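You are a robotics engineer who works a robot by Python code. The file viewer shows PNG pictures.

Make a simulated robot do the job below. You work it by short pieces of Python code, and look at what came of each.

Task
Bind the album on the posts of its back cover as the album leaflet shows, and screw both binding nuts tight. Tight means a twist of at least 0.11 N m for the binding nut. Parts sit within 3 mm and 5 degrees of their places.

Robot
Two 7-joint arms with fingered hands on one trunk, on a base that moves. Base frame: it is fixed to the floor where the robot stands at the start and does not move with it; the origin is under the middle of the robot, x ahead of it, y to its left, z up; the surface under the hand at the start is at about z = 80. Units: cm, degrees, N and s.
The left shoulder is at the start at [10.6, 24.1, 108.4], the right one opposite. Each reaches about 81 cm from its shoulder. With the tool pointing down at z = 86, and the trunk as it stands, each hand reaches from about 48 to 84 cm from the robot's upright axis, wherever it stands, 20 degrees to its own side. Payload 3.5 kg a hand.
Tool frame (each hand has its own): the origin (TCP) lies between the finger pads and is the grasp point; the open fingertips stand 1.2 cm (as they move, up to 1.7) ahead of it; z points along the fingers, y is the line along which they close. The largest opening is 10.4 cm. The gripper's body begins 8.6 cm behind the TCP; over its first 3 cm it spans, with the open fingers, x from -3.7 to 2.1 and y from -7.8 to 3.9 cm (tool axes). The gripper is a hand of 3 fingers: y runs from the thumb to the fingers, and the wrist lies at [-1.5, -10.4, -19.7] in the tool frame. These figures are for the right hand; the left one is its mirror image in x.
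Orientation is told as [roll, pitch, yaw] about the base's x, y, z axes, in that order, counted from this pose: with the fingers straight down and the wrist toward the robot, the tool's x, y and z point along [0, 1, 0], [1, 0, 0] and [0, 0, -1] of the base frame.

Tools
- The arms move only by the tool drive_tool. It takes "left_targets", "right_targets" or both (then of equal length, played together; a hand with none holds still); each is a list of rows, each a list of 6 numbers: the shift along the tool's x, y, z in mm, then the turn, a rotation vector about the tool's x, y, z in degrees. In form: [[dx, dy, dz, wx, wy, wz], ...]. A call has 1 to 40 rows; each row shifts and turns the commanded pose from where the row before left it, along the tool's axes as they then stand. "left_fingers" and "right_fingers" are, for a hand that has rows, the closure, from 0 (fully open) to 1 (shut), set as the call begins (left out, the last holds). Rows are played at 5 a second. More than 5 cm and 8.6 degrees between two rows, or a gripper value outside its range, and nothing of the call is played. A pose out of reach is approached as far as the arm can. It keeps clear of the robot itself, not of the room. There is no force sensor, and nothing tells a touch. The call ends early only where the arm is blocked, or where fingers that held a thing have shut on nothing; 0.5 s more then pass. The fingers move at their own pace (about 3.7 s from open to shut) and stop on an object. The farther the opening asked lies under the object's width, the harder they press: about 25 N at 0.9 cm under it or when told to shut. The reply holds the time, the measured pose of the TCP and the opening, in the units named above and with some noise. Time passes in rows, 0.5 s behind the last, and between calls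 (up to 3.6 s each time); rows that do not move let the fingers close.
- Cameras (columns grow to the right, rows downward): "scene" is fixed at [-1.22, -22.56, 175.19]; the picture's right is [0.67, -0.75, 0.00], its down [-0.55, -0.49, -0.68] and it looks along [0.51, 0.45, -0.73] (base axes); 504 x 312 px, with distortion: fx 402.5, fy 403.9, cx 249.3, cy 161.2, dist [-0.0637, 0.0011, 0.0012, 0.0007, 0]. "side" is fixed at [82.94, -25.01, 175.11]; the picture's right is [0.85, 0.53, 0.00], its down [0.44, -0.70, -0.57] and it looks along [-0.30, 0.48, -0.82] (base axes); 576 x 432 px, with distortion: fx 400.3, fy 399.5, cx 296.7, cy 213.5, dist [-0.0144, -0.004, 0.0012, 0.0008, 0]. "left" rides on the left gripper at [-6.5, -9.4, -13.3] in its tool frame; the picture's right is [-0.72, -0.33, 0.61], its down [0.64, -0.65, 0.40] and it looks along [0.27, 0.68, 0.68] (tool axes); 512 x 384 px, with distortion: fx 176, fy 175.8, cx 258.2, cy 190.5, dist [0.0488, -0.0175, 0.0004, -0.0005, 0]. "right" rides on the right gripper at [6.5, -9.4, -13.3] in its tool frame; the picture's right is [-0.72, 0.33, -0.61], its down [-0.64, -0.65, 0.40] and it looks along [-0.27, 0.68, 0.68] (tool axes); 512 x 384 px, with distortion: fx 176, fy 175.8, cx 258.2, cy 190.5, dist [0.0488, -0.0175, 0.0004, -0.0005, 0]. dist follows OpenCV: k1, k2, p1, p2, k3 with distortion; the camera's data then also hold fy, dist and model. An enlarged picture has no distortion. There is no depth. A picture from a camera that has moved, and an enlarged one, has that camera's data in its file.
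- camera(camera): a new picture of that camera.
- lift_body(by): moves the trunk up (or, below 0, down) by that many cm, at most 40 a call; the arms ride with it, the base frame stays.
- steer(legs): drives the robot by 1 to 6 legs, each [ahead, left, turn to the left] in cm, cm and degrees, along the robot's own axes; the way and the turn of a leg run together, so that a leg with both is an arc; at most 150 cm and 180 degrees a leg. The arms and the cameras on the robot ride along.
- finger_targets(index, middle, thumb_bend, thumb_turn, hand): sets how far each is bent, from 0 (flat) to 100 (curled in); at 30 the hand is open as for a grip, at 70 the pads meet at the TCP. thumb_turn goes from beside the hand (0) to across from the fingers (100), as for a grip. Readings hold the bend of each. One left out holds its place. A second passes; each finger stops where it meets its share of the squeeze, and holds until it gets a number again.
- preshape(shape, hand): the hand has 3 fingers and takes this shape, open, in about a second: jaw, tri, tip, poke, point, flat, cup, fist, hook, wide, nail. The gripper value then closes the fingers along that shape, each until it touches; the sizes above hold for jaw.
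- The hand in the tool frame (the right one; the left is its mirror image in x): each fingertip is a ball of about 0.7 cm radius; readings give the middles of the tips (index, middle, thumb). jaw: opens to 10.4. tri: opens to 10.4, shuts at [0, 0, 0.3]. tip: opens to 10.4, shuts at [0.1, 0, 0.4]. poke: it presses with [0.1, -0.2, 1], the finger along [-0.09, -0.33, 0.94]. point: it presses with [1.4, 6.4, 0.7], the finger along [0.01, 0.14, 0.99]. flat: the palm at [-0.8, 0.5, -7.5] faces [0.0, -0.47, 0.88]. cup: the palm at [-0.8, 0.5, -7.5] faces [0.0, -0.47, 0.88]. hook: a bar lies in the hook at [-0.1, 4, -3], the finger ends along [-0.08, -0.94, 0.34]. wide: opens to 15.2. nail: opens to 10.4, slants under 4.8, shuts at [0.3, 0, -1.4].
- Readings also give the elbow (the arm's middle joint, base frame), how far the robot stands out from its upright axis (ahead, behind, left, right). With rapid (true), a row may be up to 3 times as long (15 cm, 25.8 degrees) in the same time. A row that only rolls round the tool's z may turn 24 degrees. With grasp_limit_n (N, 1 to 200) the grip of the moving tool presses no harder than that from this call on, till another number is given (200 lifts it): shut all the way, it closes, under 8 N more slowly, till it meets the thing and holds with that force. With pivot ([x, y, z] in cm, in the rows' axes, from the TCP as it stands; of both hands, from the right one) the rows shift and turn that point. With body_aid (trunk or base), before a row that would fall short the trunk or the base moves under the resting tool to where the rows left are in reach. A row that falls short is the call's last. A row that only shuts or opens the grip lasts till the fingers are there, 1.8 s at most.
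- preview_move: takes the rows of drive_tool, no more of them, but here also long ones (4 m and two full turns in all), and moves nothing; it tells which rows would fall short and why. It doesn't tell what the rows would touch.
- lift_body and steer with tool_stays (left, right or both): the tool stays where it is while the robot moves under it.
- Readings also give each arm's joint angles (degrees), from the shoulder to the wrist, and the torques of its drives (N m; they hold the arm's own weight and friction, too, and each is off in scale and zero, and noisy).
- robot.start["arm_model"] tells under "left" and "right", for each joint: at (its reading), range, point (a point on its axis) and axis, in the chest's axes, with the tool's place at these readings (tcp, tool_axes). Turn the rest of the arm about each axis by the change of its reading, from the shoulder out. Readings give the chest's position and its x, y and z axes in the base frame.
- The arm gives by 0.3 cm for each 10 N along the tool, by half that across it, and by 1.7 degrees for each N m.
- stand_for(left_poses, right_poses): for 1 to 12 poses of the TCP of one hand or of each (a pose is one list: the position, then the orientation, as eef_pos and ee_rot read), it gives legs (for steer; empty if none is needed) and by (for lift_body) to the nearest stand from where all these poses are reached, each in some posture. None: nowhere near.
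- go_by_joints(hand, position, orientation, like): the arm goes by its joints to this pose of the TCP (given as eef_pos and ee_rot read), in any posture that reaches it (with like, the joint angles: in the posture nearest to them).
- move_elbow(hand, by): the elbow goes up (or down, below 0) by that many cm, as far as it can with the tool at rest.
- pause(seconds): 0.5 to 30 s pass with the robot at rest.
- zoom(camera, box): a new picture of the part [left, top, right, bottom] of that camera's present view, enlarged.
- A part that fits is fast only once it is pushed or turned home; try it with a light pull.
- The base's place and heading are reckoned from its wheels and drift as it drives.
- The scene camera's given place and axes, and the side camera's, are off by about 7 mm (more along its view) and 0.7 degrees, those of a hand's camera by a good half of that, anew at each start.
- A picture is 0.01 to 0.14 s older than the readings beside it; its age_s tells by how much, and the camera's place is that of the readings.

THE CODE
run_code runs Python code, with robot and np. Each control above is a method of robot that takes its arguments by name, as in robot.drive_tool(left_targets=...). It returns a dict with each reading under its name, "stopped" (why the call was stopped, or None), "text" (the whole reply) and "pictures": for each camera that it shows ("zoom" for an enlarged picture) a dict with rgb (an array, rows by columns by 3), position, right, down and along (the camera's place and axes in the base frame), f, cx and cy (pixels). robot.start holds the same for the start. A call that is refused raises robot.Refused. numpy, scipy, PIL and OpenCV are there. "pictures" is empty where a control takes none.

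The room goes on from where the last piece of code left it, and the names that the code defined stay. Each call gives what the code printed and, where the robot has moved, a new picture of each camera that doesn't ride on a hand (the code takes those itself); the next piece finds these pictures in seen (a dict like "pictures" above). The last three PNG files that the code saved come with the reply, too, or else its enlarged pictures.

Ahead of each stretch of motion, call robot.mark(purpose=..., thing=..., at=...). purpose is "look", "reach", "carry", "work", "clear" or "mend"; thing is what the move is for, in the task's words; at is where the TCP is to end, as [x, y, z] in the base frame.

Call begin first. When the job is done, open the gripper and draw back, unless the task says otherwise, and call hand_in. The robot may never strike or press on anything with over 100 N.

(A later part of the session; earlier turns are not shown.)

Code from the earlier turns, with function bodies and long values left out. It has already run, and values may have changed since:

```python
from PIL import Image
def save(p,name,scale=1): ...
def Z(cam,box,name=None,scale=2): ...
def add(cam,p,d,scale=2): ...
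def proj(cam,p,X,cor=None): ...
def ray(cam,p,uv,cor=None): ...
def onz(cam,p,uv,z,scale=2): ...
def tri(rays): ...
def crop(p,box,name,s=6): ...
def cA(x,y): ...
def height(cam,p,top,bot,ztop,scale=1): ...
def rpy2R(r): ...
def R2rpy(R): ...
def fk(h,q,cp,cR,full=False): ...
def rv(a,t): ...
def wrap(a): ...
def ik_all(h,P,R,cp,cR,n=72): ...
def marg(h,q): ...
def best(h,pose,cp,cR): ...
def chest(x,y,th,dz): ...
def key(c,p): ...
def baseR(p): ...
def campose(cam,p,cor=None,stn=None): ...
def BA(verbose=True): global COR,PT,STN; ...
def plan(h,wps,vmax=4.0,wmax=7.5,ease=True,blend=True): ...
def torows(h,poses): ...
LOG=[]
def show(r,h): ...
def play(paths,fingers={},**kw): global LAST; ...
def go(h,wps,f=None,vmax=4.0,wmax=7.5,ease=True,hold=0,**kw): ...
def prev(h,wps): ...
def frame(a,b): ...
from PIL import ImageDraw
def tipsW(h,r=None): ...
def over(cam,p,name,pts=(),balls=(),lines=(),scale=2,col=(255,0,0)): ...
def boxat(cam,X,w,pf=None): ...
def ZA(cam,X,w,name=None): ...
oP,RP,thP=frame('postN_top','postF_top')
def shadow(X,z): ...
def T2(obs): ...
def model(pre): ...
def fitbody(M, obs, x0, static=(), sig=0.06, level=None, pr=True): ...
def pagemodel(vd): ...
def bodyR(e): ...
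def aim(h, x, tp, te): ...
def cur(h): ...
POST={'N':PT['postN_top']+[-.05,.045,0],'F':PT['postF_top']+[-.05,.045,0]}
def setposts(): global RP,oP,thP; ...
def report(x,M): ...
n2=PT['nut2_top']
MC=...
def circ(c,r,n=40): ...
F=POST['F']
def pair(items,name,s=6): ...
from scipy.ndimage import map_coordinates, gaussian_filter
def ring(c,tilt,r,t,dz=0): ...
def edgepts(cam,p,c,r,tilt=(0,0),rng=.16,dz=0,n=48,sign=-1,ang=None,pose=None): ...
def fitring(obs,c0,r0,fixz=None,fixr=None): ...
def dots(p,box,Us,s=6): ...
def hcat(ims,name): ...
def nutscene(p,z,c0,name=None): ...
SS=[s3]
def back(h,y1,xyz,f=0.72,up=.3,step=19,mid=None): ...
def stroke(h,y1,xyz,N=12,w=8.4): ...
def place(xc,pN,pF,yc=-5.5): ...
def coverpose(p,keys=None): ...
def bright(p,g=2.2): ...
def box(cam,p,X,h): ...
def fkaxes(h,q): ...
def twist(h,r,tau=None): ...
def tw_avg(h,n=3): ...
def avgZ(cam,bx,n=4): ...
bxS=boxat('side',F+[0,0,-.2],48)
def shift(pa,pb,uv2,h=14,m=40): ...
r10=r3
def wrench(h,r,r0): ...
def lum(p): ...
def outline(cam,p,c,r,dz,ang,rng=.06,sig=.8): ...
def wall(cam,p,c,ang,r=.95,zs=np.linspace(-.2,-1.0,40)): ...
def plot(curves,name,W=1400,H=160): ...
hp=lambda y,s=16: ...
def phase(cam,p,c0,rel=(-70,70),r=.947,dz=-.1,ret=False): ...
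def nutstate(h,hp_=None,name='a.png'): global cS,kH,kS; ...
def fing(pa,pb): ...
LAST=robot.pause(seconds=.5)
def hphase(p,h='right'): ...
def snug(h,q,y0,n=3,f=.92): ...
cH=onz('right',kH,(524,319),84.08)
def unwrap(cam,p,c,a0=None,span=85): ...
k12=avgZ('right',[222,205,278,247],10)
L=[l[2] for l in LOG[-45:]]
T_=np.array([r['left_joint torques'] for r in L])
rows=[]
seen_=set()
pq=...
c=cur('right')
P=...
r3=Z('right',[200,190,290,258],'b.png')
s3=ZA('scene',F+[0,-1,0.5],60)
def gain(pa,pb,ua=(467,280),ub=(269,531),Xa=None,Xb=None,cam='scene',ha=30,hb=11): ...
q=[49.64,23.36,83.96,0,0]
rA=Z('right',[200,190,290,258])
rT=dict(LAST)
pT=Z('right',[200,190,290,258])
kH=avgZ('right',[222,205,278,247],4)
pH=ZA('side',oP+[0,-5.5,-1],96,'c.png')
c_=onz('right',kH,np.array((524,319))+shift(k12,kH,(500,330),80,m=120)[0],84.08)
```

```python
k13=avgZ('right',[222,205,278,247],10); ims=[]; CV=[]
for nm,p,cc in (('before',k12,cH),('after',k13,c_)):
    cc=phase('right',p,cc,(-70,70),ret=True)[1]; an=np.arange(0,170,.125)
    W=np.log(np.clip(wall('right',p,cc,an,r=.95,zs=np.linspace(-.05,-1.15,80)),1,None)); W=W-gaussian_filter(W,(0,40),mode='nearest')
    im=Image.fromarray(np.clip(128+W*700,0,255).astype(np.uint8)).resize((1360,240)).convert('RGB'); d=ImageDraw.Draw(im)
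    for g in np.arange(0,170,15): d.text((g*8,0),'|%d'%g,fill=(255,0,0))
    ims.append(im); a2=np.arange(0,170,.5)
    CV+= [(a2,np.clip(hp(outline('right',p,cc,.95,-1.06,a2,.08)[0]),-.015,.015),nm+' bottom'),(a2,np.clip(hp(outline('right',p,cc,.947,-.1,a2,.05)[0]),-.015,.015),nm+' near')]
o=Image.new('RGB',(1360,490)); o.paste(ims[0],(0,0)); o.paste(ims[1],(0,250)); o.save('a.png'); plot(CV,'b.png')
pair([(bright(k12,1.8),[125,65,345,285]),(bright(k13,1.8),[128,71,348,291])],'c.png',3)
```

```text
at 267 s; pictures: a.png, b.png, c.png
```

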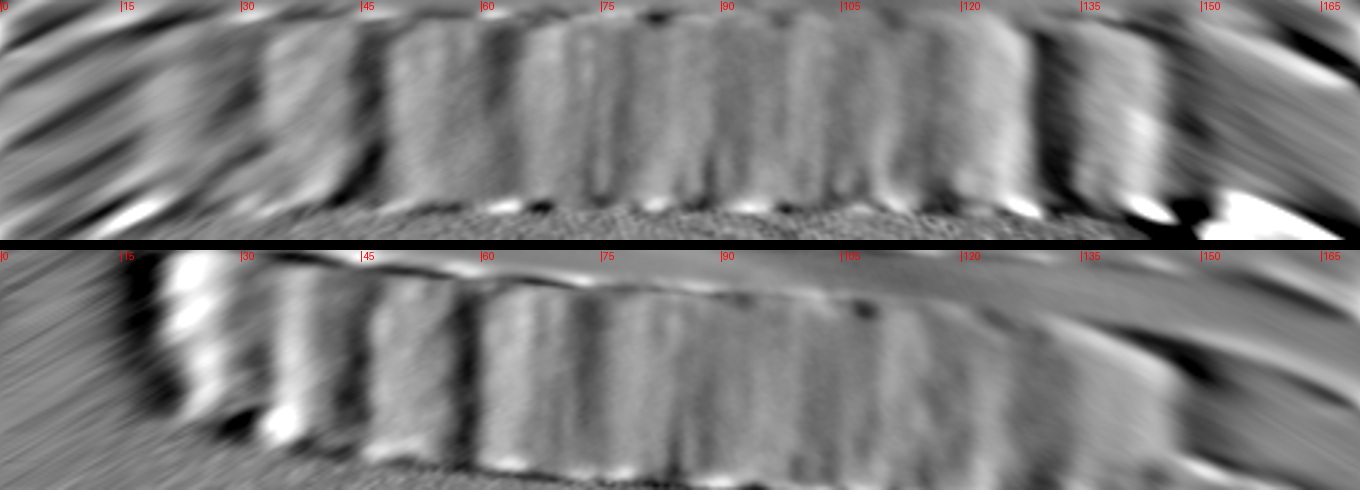

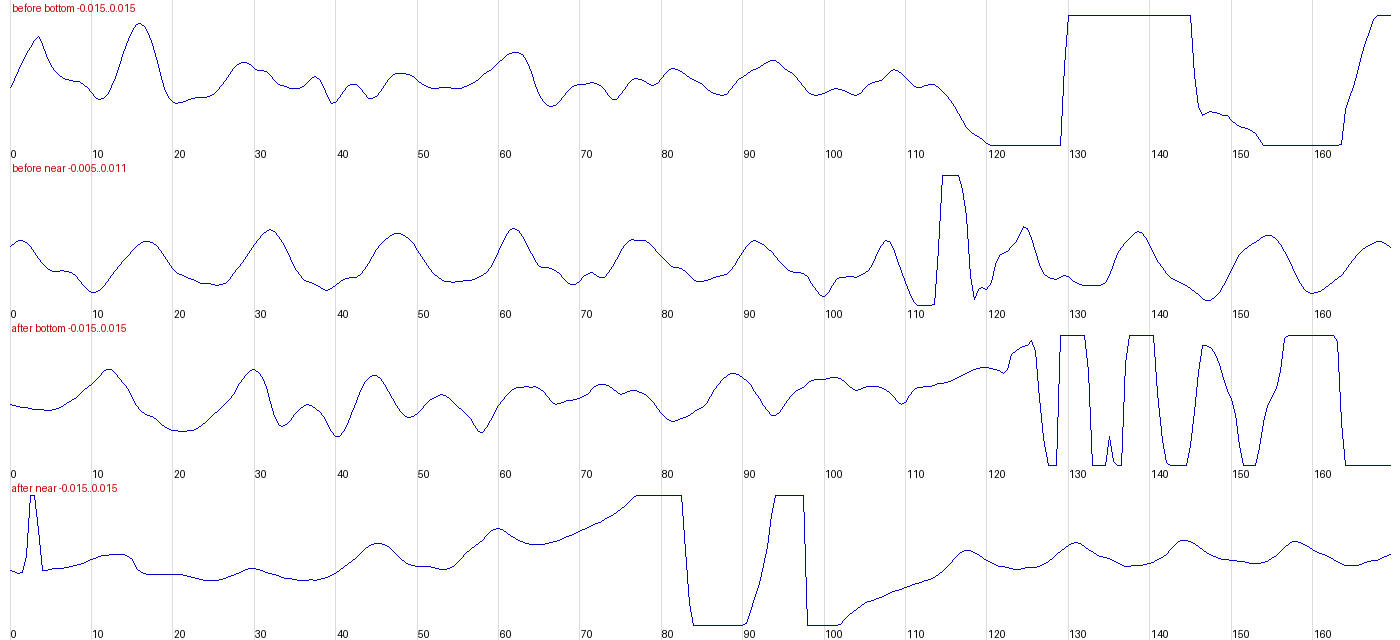

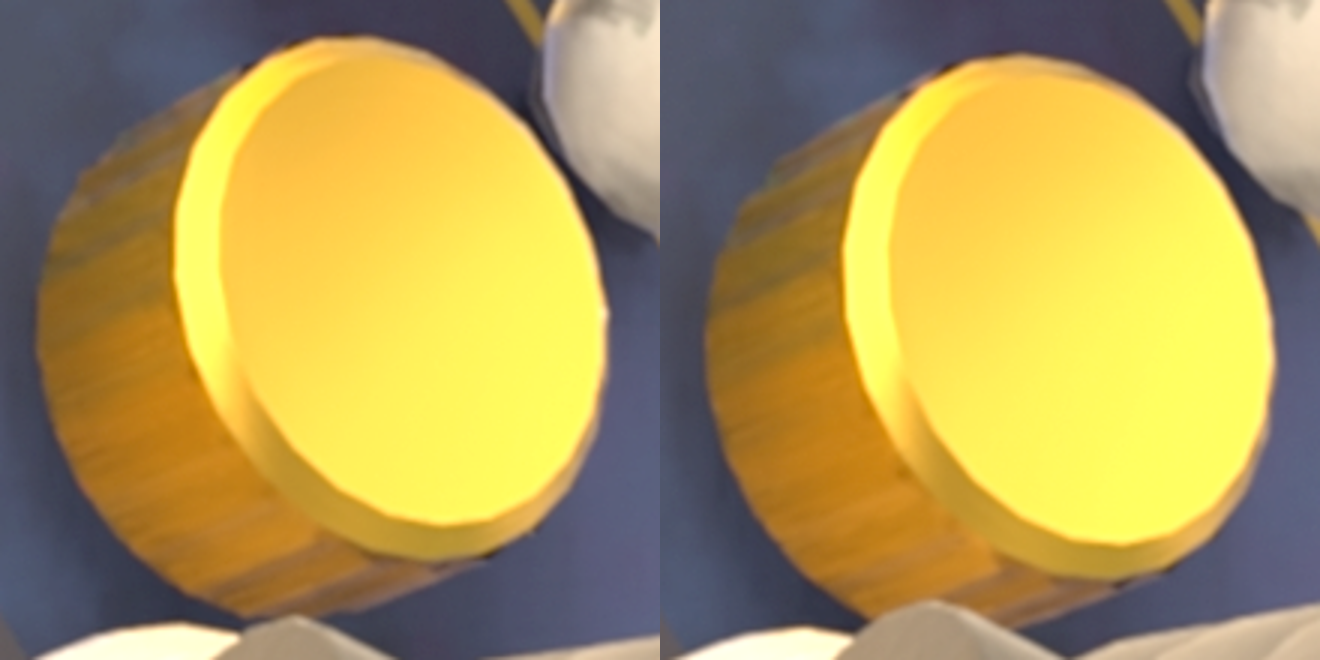

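```python
sn=ZA('scene',n2+[0,0,1],50); pn=ZA('side',n2+[0,0,1],50); bxL=[222,190,312,258]; ln=Z('left',[222,190,322,265])
tw=tipsW('left'); print(tw,cur('left'))
over('scene',sn,'a.png',pts=[n2],balls=tw); over('side',pn,'b.png',pts=[n2],balls=tw); over('left',ln,'c.png',pts=[n2],balls=tw)
```

```text
[[43.367 49.356 84.041]
 [43.833 51.094 83.938]
 [38.896 51.428 84.08 ]] [ 41.586  50.953  84.3     0.      0.    -15.   ]
at 271 s; pictures: a.png, b.png, c.png
```

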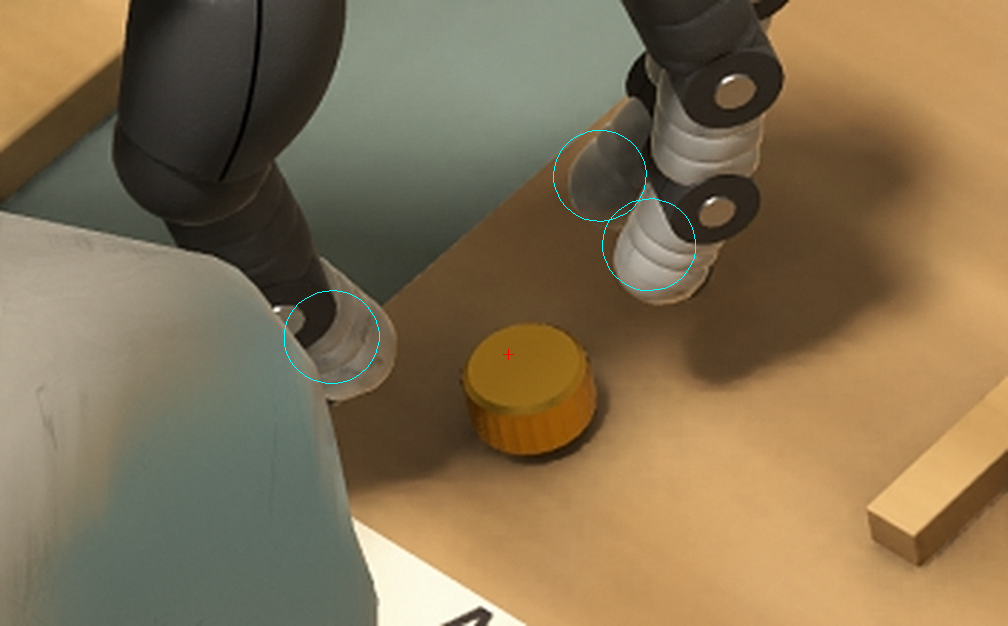

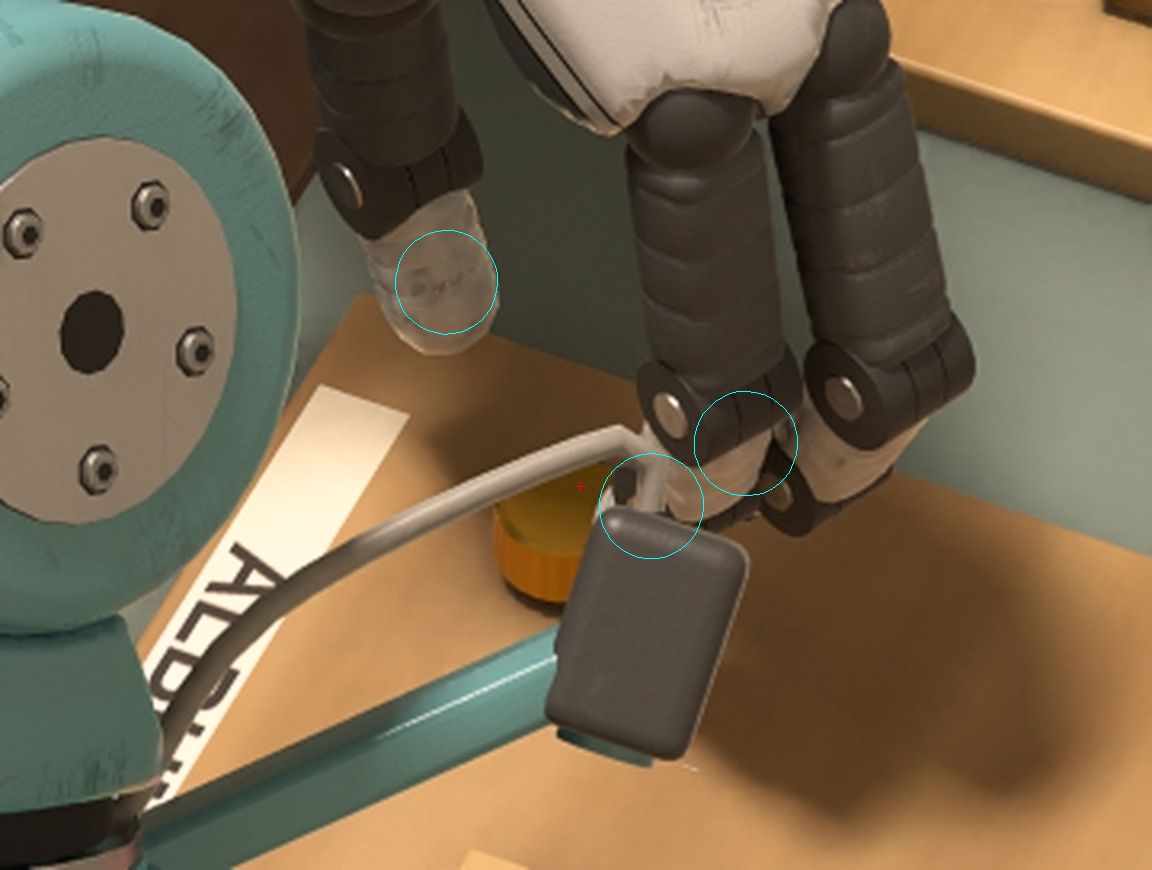

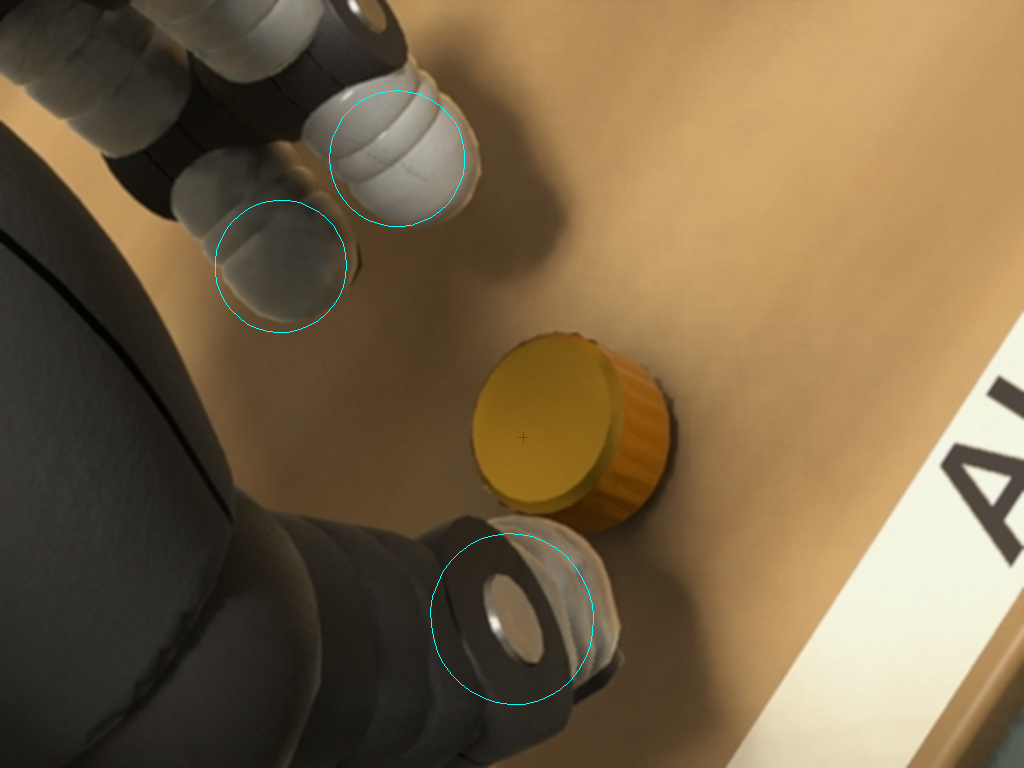

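```python
print(T2([('scene',sn,(526,364)),('side',pn,(565,512))]),onz('scene',sn,(526,364),81.98),onz('left',ln,(543,419),81.98),onz('left',ln,(543,419),82.08),LAST['left_eef_pos'])
Np,e=T2([('scene',SS[-1],(290,536.5)),('side',pH,(585.5,207))]); print(Np,e,onz('side',pH,(585.5,207),83.73))
over('scene',SS[-1],'a.png',pts=[onz('side',pH,(585.5,207),83.73)])
for y0 in (-15,10,30): print(y0); prev('left',[[41.5,50.7,82,0,0,y0],[41.5,50.7,86,0,0,y0]])
```

```text
(array([41.476, 50.423, 81.967]), [0.065, 0.065]) [41.49  50.496 81.98 ] [41.389 50.569 81.98 ] [41.319 50.544 82.08 ] [41.29, 50.78, 84.39]
[44.154 22.694 83.69 ] [0.01, 0.01] [44.17  22.684 83.73 ]
-15
every row is in reach
left fingertips at the last pose, as now bent (base frame): [[43.3, 49.1, 85.6], [43.9, 50.8, 85.6], [38.9, 51.2, 85.7]]
10
every row is in reach
left fingertips at the last pose, as now bent (base frame): [[43.8, 50.1, 85.6], [43.5, 51.9, 85.6], [38.9, 50.1, 85.7]]
30
every row is in reach
left fingertips at the last pose, as now bent (base frame): [[43.8, 50.9, 85.6], [43.0, 52.5, 85.6], [39.2, 49.3, 85.7]]
at 275 s; pictures: scene, side, a.png
```

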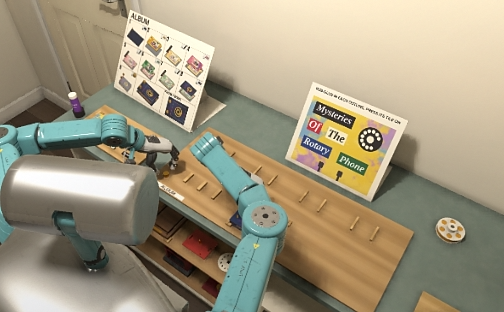

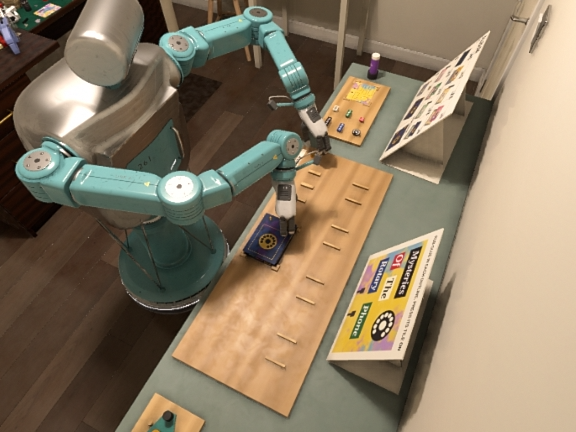

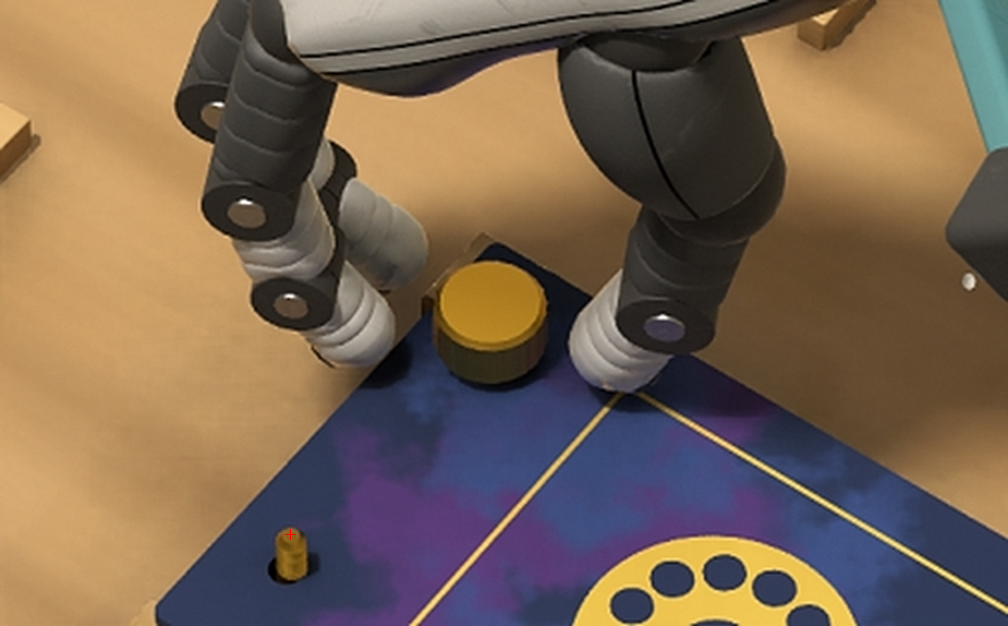

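```python
c=cur('right')
robot.mark(purpose='clear',thing='binding nut',at=[50.,-14.,91.])
go('right',[c+[0,0,3,0,0,3],[50,15,90,0,0,-35],[50,-14,91,0,0,10]],vmax=4.5,wmax=8)
n2=np.array([41.48,50.47,81.98])
robot.mark(purpose='reach',thing='binding nut',at=[41.5,50.5,82.0])
go('left',[[41.62,50.76,83.0,0,0,-15],[41.62,50.76,81.99,0,0,-15]],vmax=1.0)
bxL=[226,190,316,258]
sn=ZA('scene',n2+[0,0,1],50); pn=ZA('side',n2+[0,0,1],50); ln=Z('left',bxL); tw=tipsW('left'); print(tw)
over('scene',sn,'a.png',pts=[n2],balls=tw); over('side',pn,'b.png',pts=[n2],balls=tw); over('left',ln,'c.png',pts=[n2],balls=tw)
```

```text
right pos [50.03, -14.01, 91.1] rot [0.2, -0.1, 10.0] err [ 0.03 -0.01  0.1 ] gap 2.8 
 tips [[0.83, 2.21, 0.43], [-0.91, 2.09, 0.4], [-0.04, -2.31, 0.26]] bend [59.0, 59.0, 59.0, 100.0] 
 q [115.0, 79.3, -97.8, 117.2, 71.0, -61.6, 39.5] tau [8.85, -1.72, 6.47, -0.48, -0.17, 0.65, -0.15] chest [2.04, 17.01, 108.95] stopped None t 277.6
left pos [41.32, 50.47, 82.06] rot [-0.2, 0.0, -14.7] err [-0.3  -0.29  0.07] gap 3.36 
 tips [[-0.85, 2.37, 0.35], [0.95, 2.38, 0.45], [0.02, -2.48, 0.31]] bend [57.0, 57.0, 56.0, 100.0] 
 q [74.6, 73.6, -70.2, 120.4, 60.7, -53.8, 31.3] tau [7.76, 3.58, 4.57, 1.3, -0.07, 0.53, 0.01] chest [2.04, 16.99, 108.95] stopped None t 278.7
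[[43.396 49.045 81.713]
 [43.863 50.783 81.607]
 [38.926 51.118 81.75 ]]
at 279 s; pictures: scene, side, a.png, b.png, c.png
```

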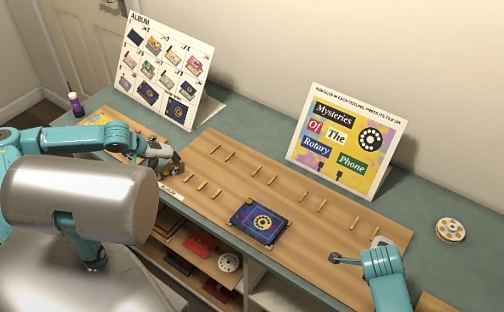

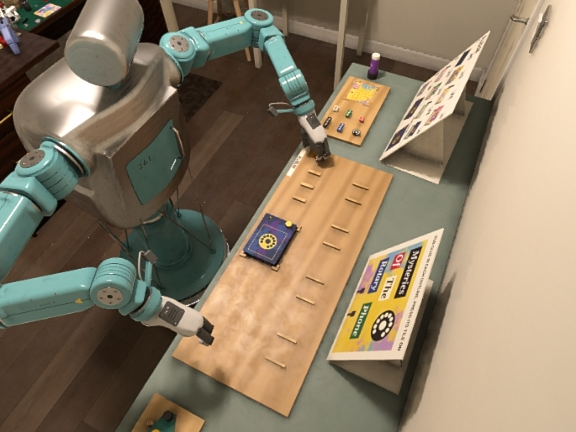

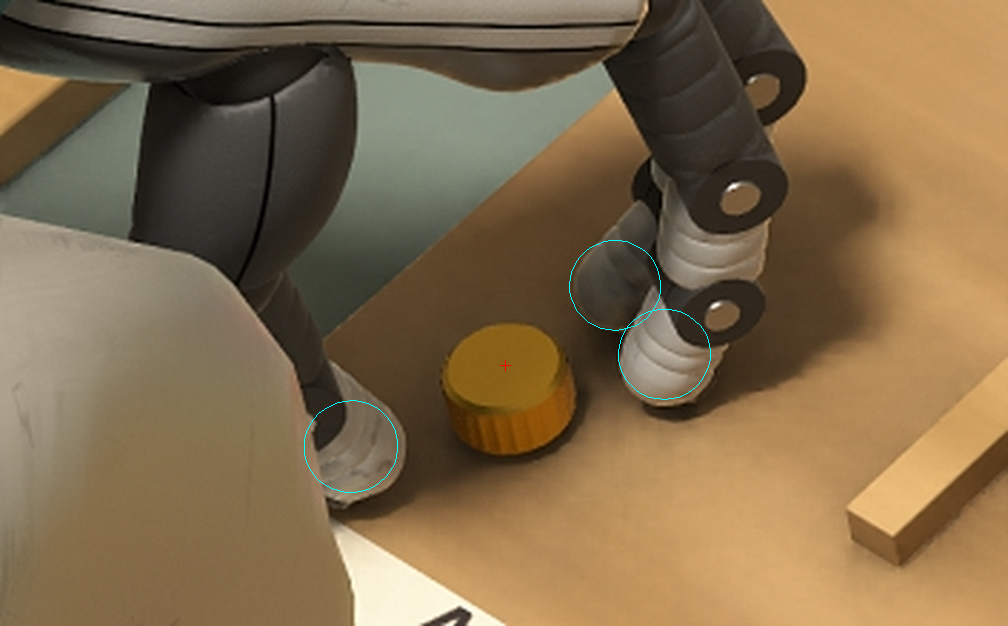

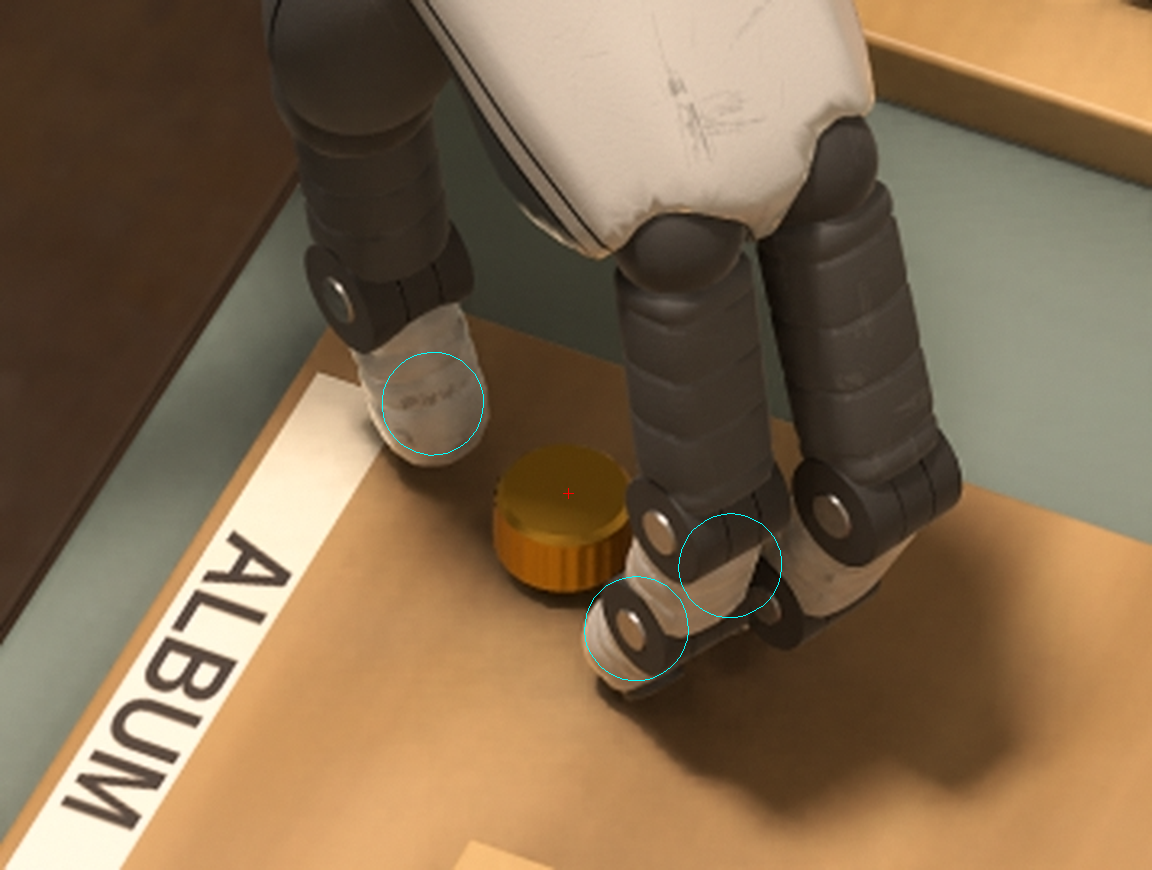

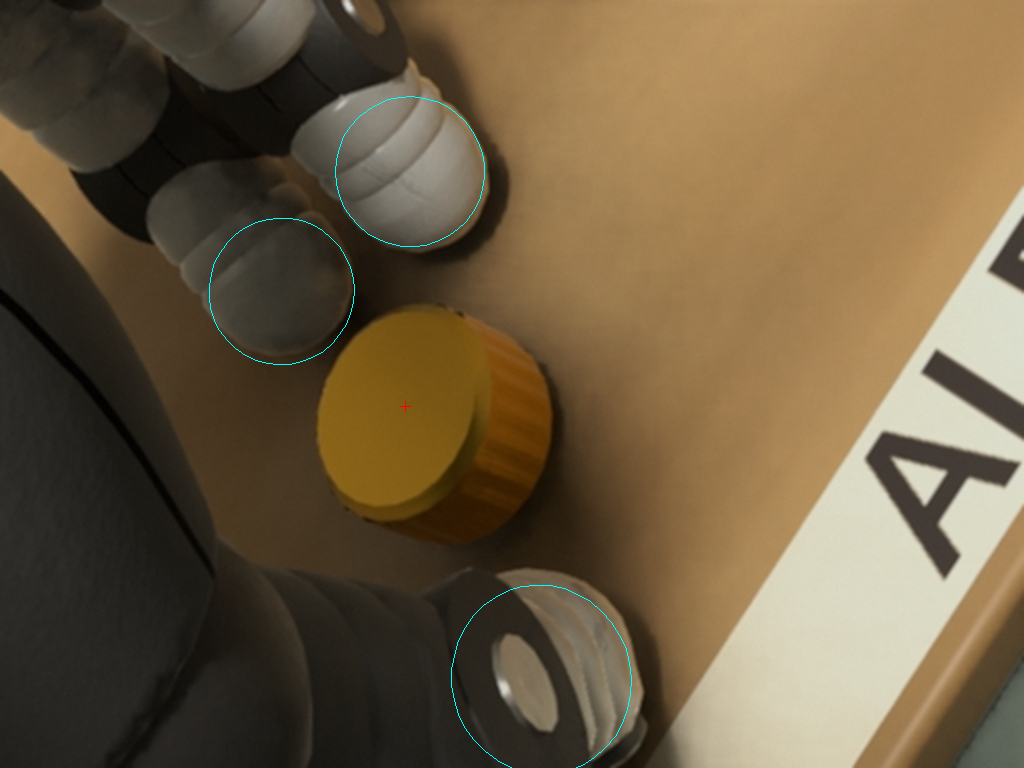

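```python
play({'left':[cur('left')]},{'left':1.0},grasp_limit_n=10)
lG=Z('left',bxL,'a.png')
sF=ZA('scene',oP+[0,-5.5,-1],84,'b.png'); pH=ZA('side',oP+[0,-5.5,-1],96,'c.png')
c=cur('left')
for y0 in (30,45,60,75): print(y0); prev('left',[c+[0,0,4,0,0,0],[Np[0],Np[1],87,0,0,y0],[Np[0],Np[1],84.2,0,0,y0]])
for y1 in (-120,-140,-160): print(y1); prev('left',[c+[0,0,4,0,0,0],[Np[0],Np[1],84.2,0,0,-20],[Np[0],Np[1],84.2,0,0,y1]])
```

```text
left pos [41.29, 50.5, 82.05] rot [-0.1, 0.0, -14.7] err [-0.33 -0.26  0.06] gap 1.13 
 tips [[-0.84, 0.93, 0.37], [0.88, 1.11, 0.28], [0.0, -1.58, 0.31]] bend [67.0, 67.0, 64.0, 100.0] 
 q [74.5, 73.6, -70.2, 120.5, 60.7, -53.8, 31.3] tau [8.35, 3.13, 4.84, 1.07, -0.01, 0.53, -0.02] chest [2.03, 17.0, 108.95] stopped None t 280.7
30
every row is in reach
left fingertips at the last pose, as now bent (base frame): [[45.4, 22.3, 83.8], [44.6, 23.9, 83.8], [42.8, 21.8, 83.9]]
45
every row is in reach
left fingertips at the last pose, as now bent (base frame): [[45.4, 22.6, 83.8], [44.2, 24.0, 83.8], [43.0, 21.5, 83.9]]
60
every row is in reach
left fingertips at the last pose, as now bent (base frame): [[45.4, 23.0, 83.8], [43.8, 24.0, 83.8], [43.3, 21.3, 83.9]]
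75
every row is in reach
left fingertips at the last pose, as now bent (base frame): [[45.2, 23.3, 83.7], [43.5, 23.8, 83.7], [43.7, 21.1, 83.8]]
-120
every row is in reach
left fingertips at the last pose, as now bent (base frame): [[42.8, 22.1, 83.8], [44.3, 21.2, 83.8], [44.8, 23.9, 83.9]]
-140
every row is in reach
left fingertips at the last pose, as now bent (base frame): [[42.7, 22.6, 83.8], [43.8, 21.2, 83.8], [45.2, 23.5, 83.9]]
-160
every row is in reach
left fingertips at the last pose, as now bent (base frame): [[42.8, 23.1, 83.8], [43.3, 21.3, 83.8], [45.5, 23.1, 83.9]]
at 281 s; pictures: scene, side, a.png, b.png, c.png
```

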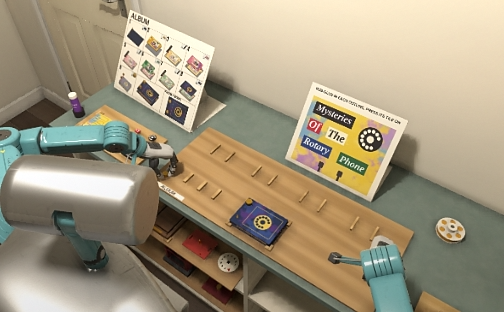

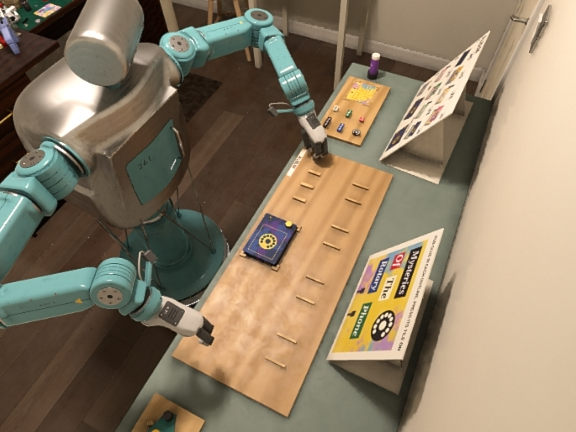

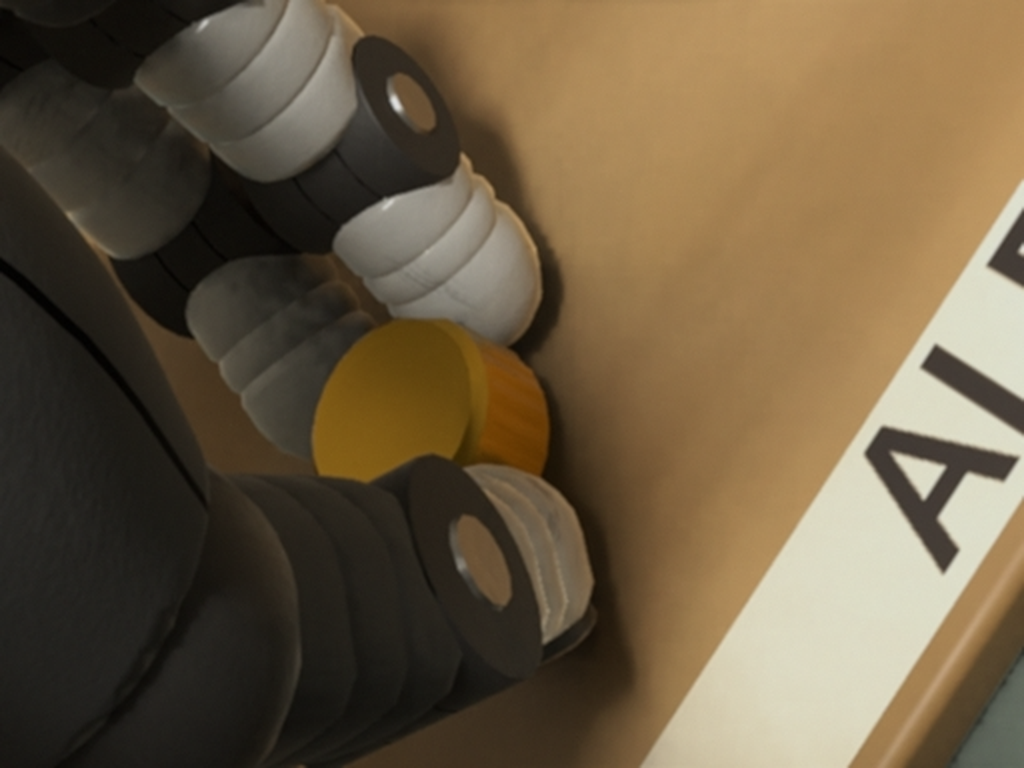

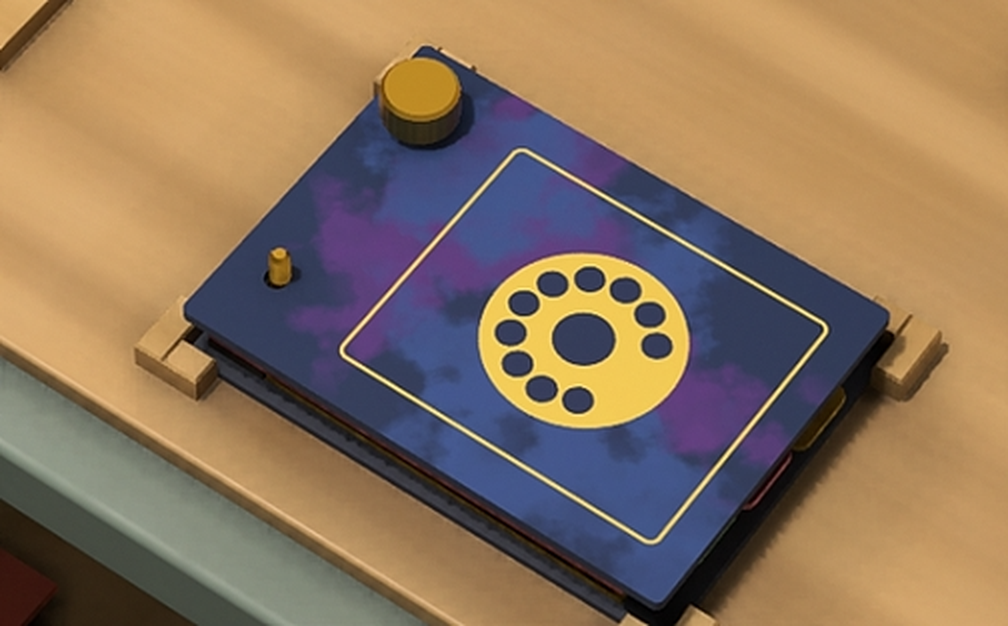

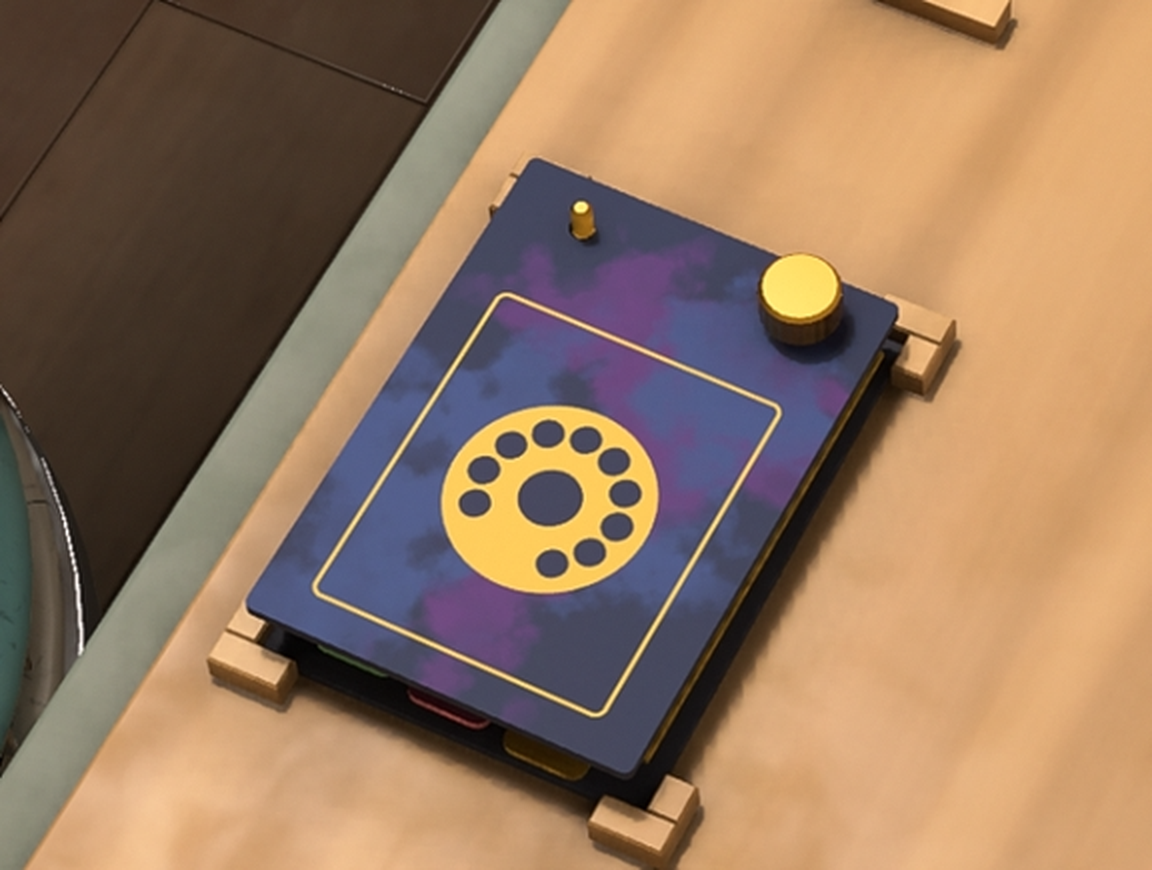

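```python
kS=avgZ('side',bxS,6); cS=onz('side',pH,(800,282),84.08); print(phase('side',kS,cS),phase('side',kS,cS,(-60,40)),phase('side',kS,cS,(120,240),r=.85,dz=0))
s3=ZA('scene',F+[0,-1,0.5],60); gain(SS[-1],s3,ua=(490,305),ub=(290,553)); gain(SS[-2],s3,ua=(480,300),ub=(283,549))
u=np.array([467.3,275])+shift(SS[0],s3,(467,280),30,m=70)[0]; print(phase('scene',s3,onz('scene',s3,u,84.2),(-55,55)))
cc=onz('right',k13,np.array((524,319))+shift(k12,k13,(500,330),80,m=120)[0],84.08); print('k13',phase('right',k13,cc,(-70,70)))
Np,e=T2([('scene',sF,(279.5,252.5)),('side',pH,(581.5,207))]); print(Np,e)
OB=[('side',pH,dict(fNL=(504,294),fFL=(780,411),fNR=(314,591),fFR=(599,715),d1=(474.5,503),d10=(551.5,563.5),dial=(550.5,497.5))),
('scene',sF,dict(fNL=(342,353),fFL=(521,150),fNR=(652,543),fFR=(827,329),d1=(577.5,399.5),d10=(656.5,345.5),dial=(584,339)))]
xc=fitbody(MC,OB,np.r_[oP-[0,0,.9],0,0,6]); nt,e=T2([('scene',sF,(421,86.5)),('side',pH,(800,282))]); print(nt,e); place(xc,Np,nt)
```

```text
(5.6, 0.0021, 0.0024) (6.4, 0.0012, 0.0014) (2.9, 0.0022, 0.0027)
album shift [-0.086 -0.043] twist 0.46 dz -0.048 match 0.899 0.96
album shift [-0.003 -0.161] twist 0.15 dz -0.065 match 0.885 0.957
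(4.6, 0.0026, 0.0011)
k13 (6.4, 0.0032, 0.0007)
[44.097 22.628 83.743] [0.001, 0.001]
body [46.784 22.952 82.756 -0.626 -0.051  6.151] sd [0.011 0.007 0.022 0.154 0.202 0.075] 
stn [0. 0. 0. 0. 0. 0.] res [-0.7  1.5 -0.4 -0.3  1.9 -0.1 -1.2  0.6 -0.3  0.2 -0.6  0.1 -0.9  1.5 -1.4 -2.   0.6 -0.7  0.7 -1.9 -0.7 -1.3 -0.7  1.3 -0.6  0.9 -0.6  0.3  0.   0.   0.
  0.   0.   0. ]
[49.629 23.279 84.134] [0.044, 0.044]
posts [46.863 22.954 83.938] 6.718681289391215 5.569700699483259 cover yaw -0.567783445850238
hN [-0.079  0.035]
hF [-0.079 -0.02 ]
centre [-0.133  0.008]
at 281 s; pictures: 864_zoom.png, 865_zoom.png, 867_zoom.png
```

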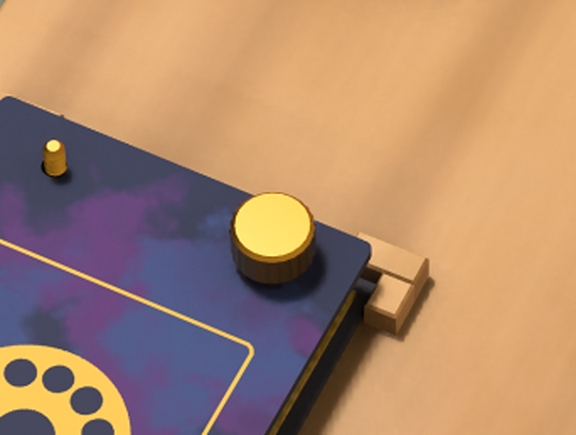

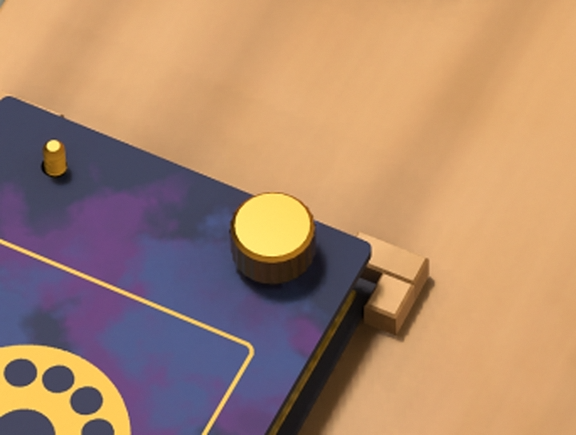

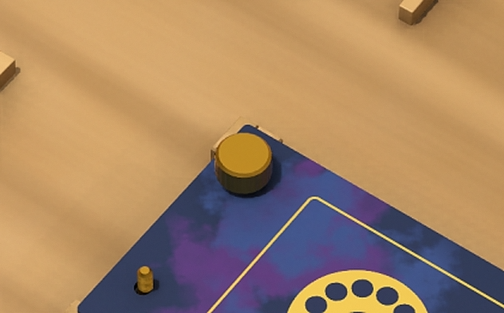

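```python
def ychan(p):
    f=p['rgb'].astype(float); y=np.clip((f[...,0]-f[...,2])/(f[...,0]+f[...,2]+10),0,.5); q=dict(p); q['rgb']=np.repeat((y*500)[...,None],3,2); return q
E=bodyR([0,0,thP])
for i,s in enumerate(SS+[s3]):
    u=np.array([467.3,275])+shift(SS[0],s,(467,280),30,m=80)[0]; ph,cc=phase('scene',s,onz('scene',s,u,84.2),(-65,65),ret=True)
    up=np.array([268.5,517.5])+shift(ychan(SS[0]),ychan(s),(269,526),(11,10),m=80)[0]; pn_=onz('scene',s,up,83.73)
    uv=proj('scene',s,cc)*2; from scipy.optimize import brentq
    z=brentq(lambda z:np.linalg.norm((onz('scene',s,uv,z)-pn_)[:2])-5.595,83,85); print(i+1,round(z,3),ph)
pair([(SS[-1],[190,115,300,205]),(s3,[190,115,300,205]),(SS[-1],[120,235,170,305]),(s3,[120,235,170,305])],'a.png',4)
```

```text
1 84.34 (12.1, 0.0031, 0.0014)
2 84.302 (6.3, 0.0022, 0.0016)
3 84.263 (12.4, 0.0037, 0.0018)
4 84.224 (1.5, 0.0023, 0.0017)
5 84.181 (6.0, 0.0027, 0.0013)
6 84.143 (8.7, 0.0034, 0.001)
7 84.105 (10.5, 0.0019, 0.0012)
8 84.069 (13.1, 0.0028, 0.0017)
9 84.053 (9.5, 0.0023, 0.0019)
10 84.056 (9.0, 0.0022, 0.0012)
11 84.052 (1.9, 0.0026, 0.0016)
12 84.012 (4.7, 0.0022, 0.0018)
at 281 s; pictures: a.png
```

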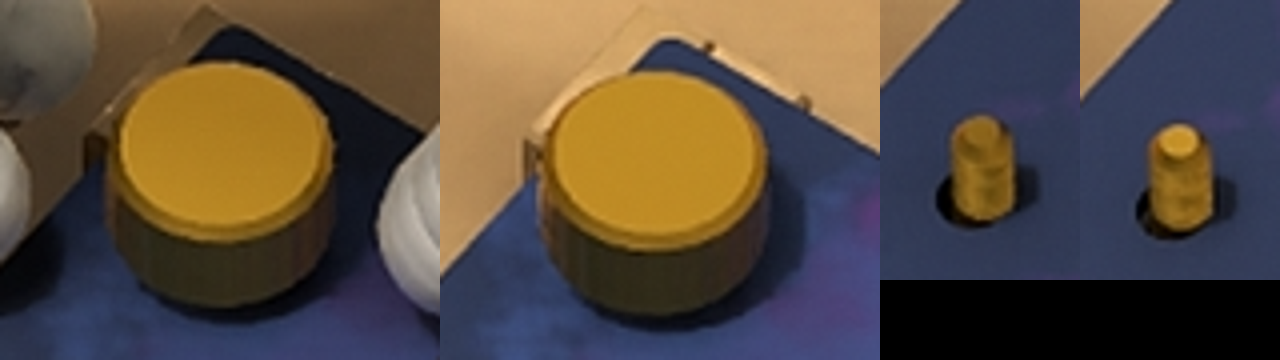

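```python
for n,v in MC.items(): PT['K_'+n]=xc[:3]+bodyR(xc[3:6])@v
PT['pN']=Np; PT['nutF']=nt; Fp=nt.copy()
c=cur('left'); tg=np.array([Np[0]+.12,Np[1]+.12,85.42,0,0,65])
robot.mark(purpose='carry',thing='binding nut',at=[float(Np[0]),float(Np[1]),84.4])
go('left',[c+[0,0,3.5,0,0,0],[42.5,40,88,0,0,15],tg+[0,0,1.8,0,0,-2],tg],vmax=3.2,wmax=8)
l3=Z('left',bxL,'a.png'); l3w=Z('left',[186,130,406,295],'b.png'); p3=ZA('side',Np+[2,-1,0],72,'c.png'); s3=ZA('scene',F+[0,-1,0.5],60)
```

```text
left pos [44.2, 22.71, 85.37] rot [-0.1, 0.1, 65.2] err [-0.017 -0.038 -0.05 ] gap 1.06 
 tips [[-0.84, 0.93, 0.37], [0.88, 1.11, 0.28], [0.0, -1.58, 0.31]] bend [68.0, 68.0, 64.0, 100.0] 
 q [105.9, -1.6, -98.7, 86.9, 71.9, -112.2, 144.6] tau [12.48, -1.07, 4.2, -0.64, -0.22, -0.55, 0.02] chest [2.04, 16.99, 108.93] stopped None t 283.8
at 284 s; pictures: scene, side, a.png, b.png, c.png
```

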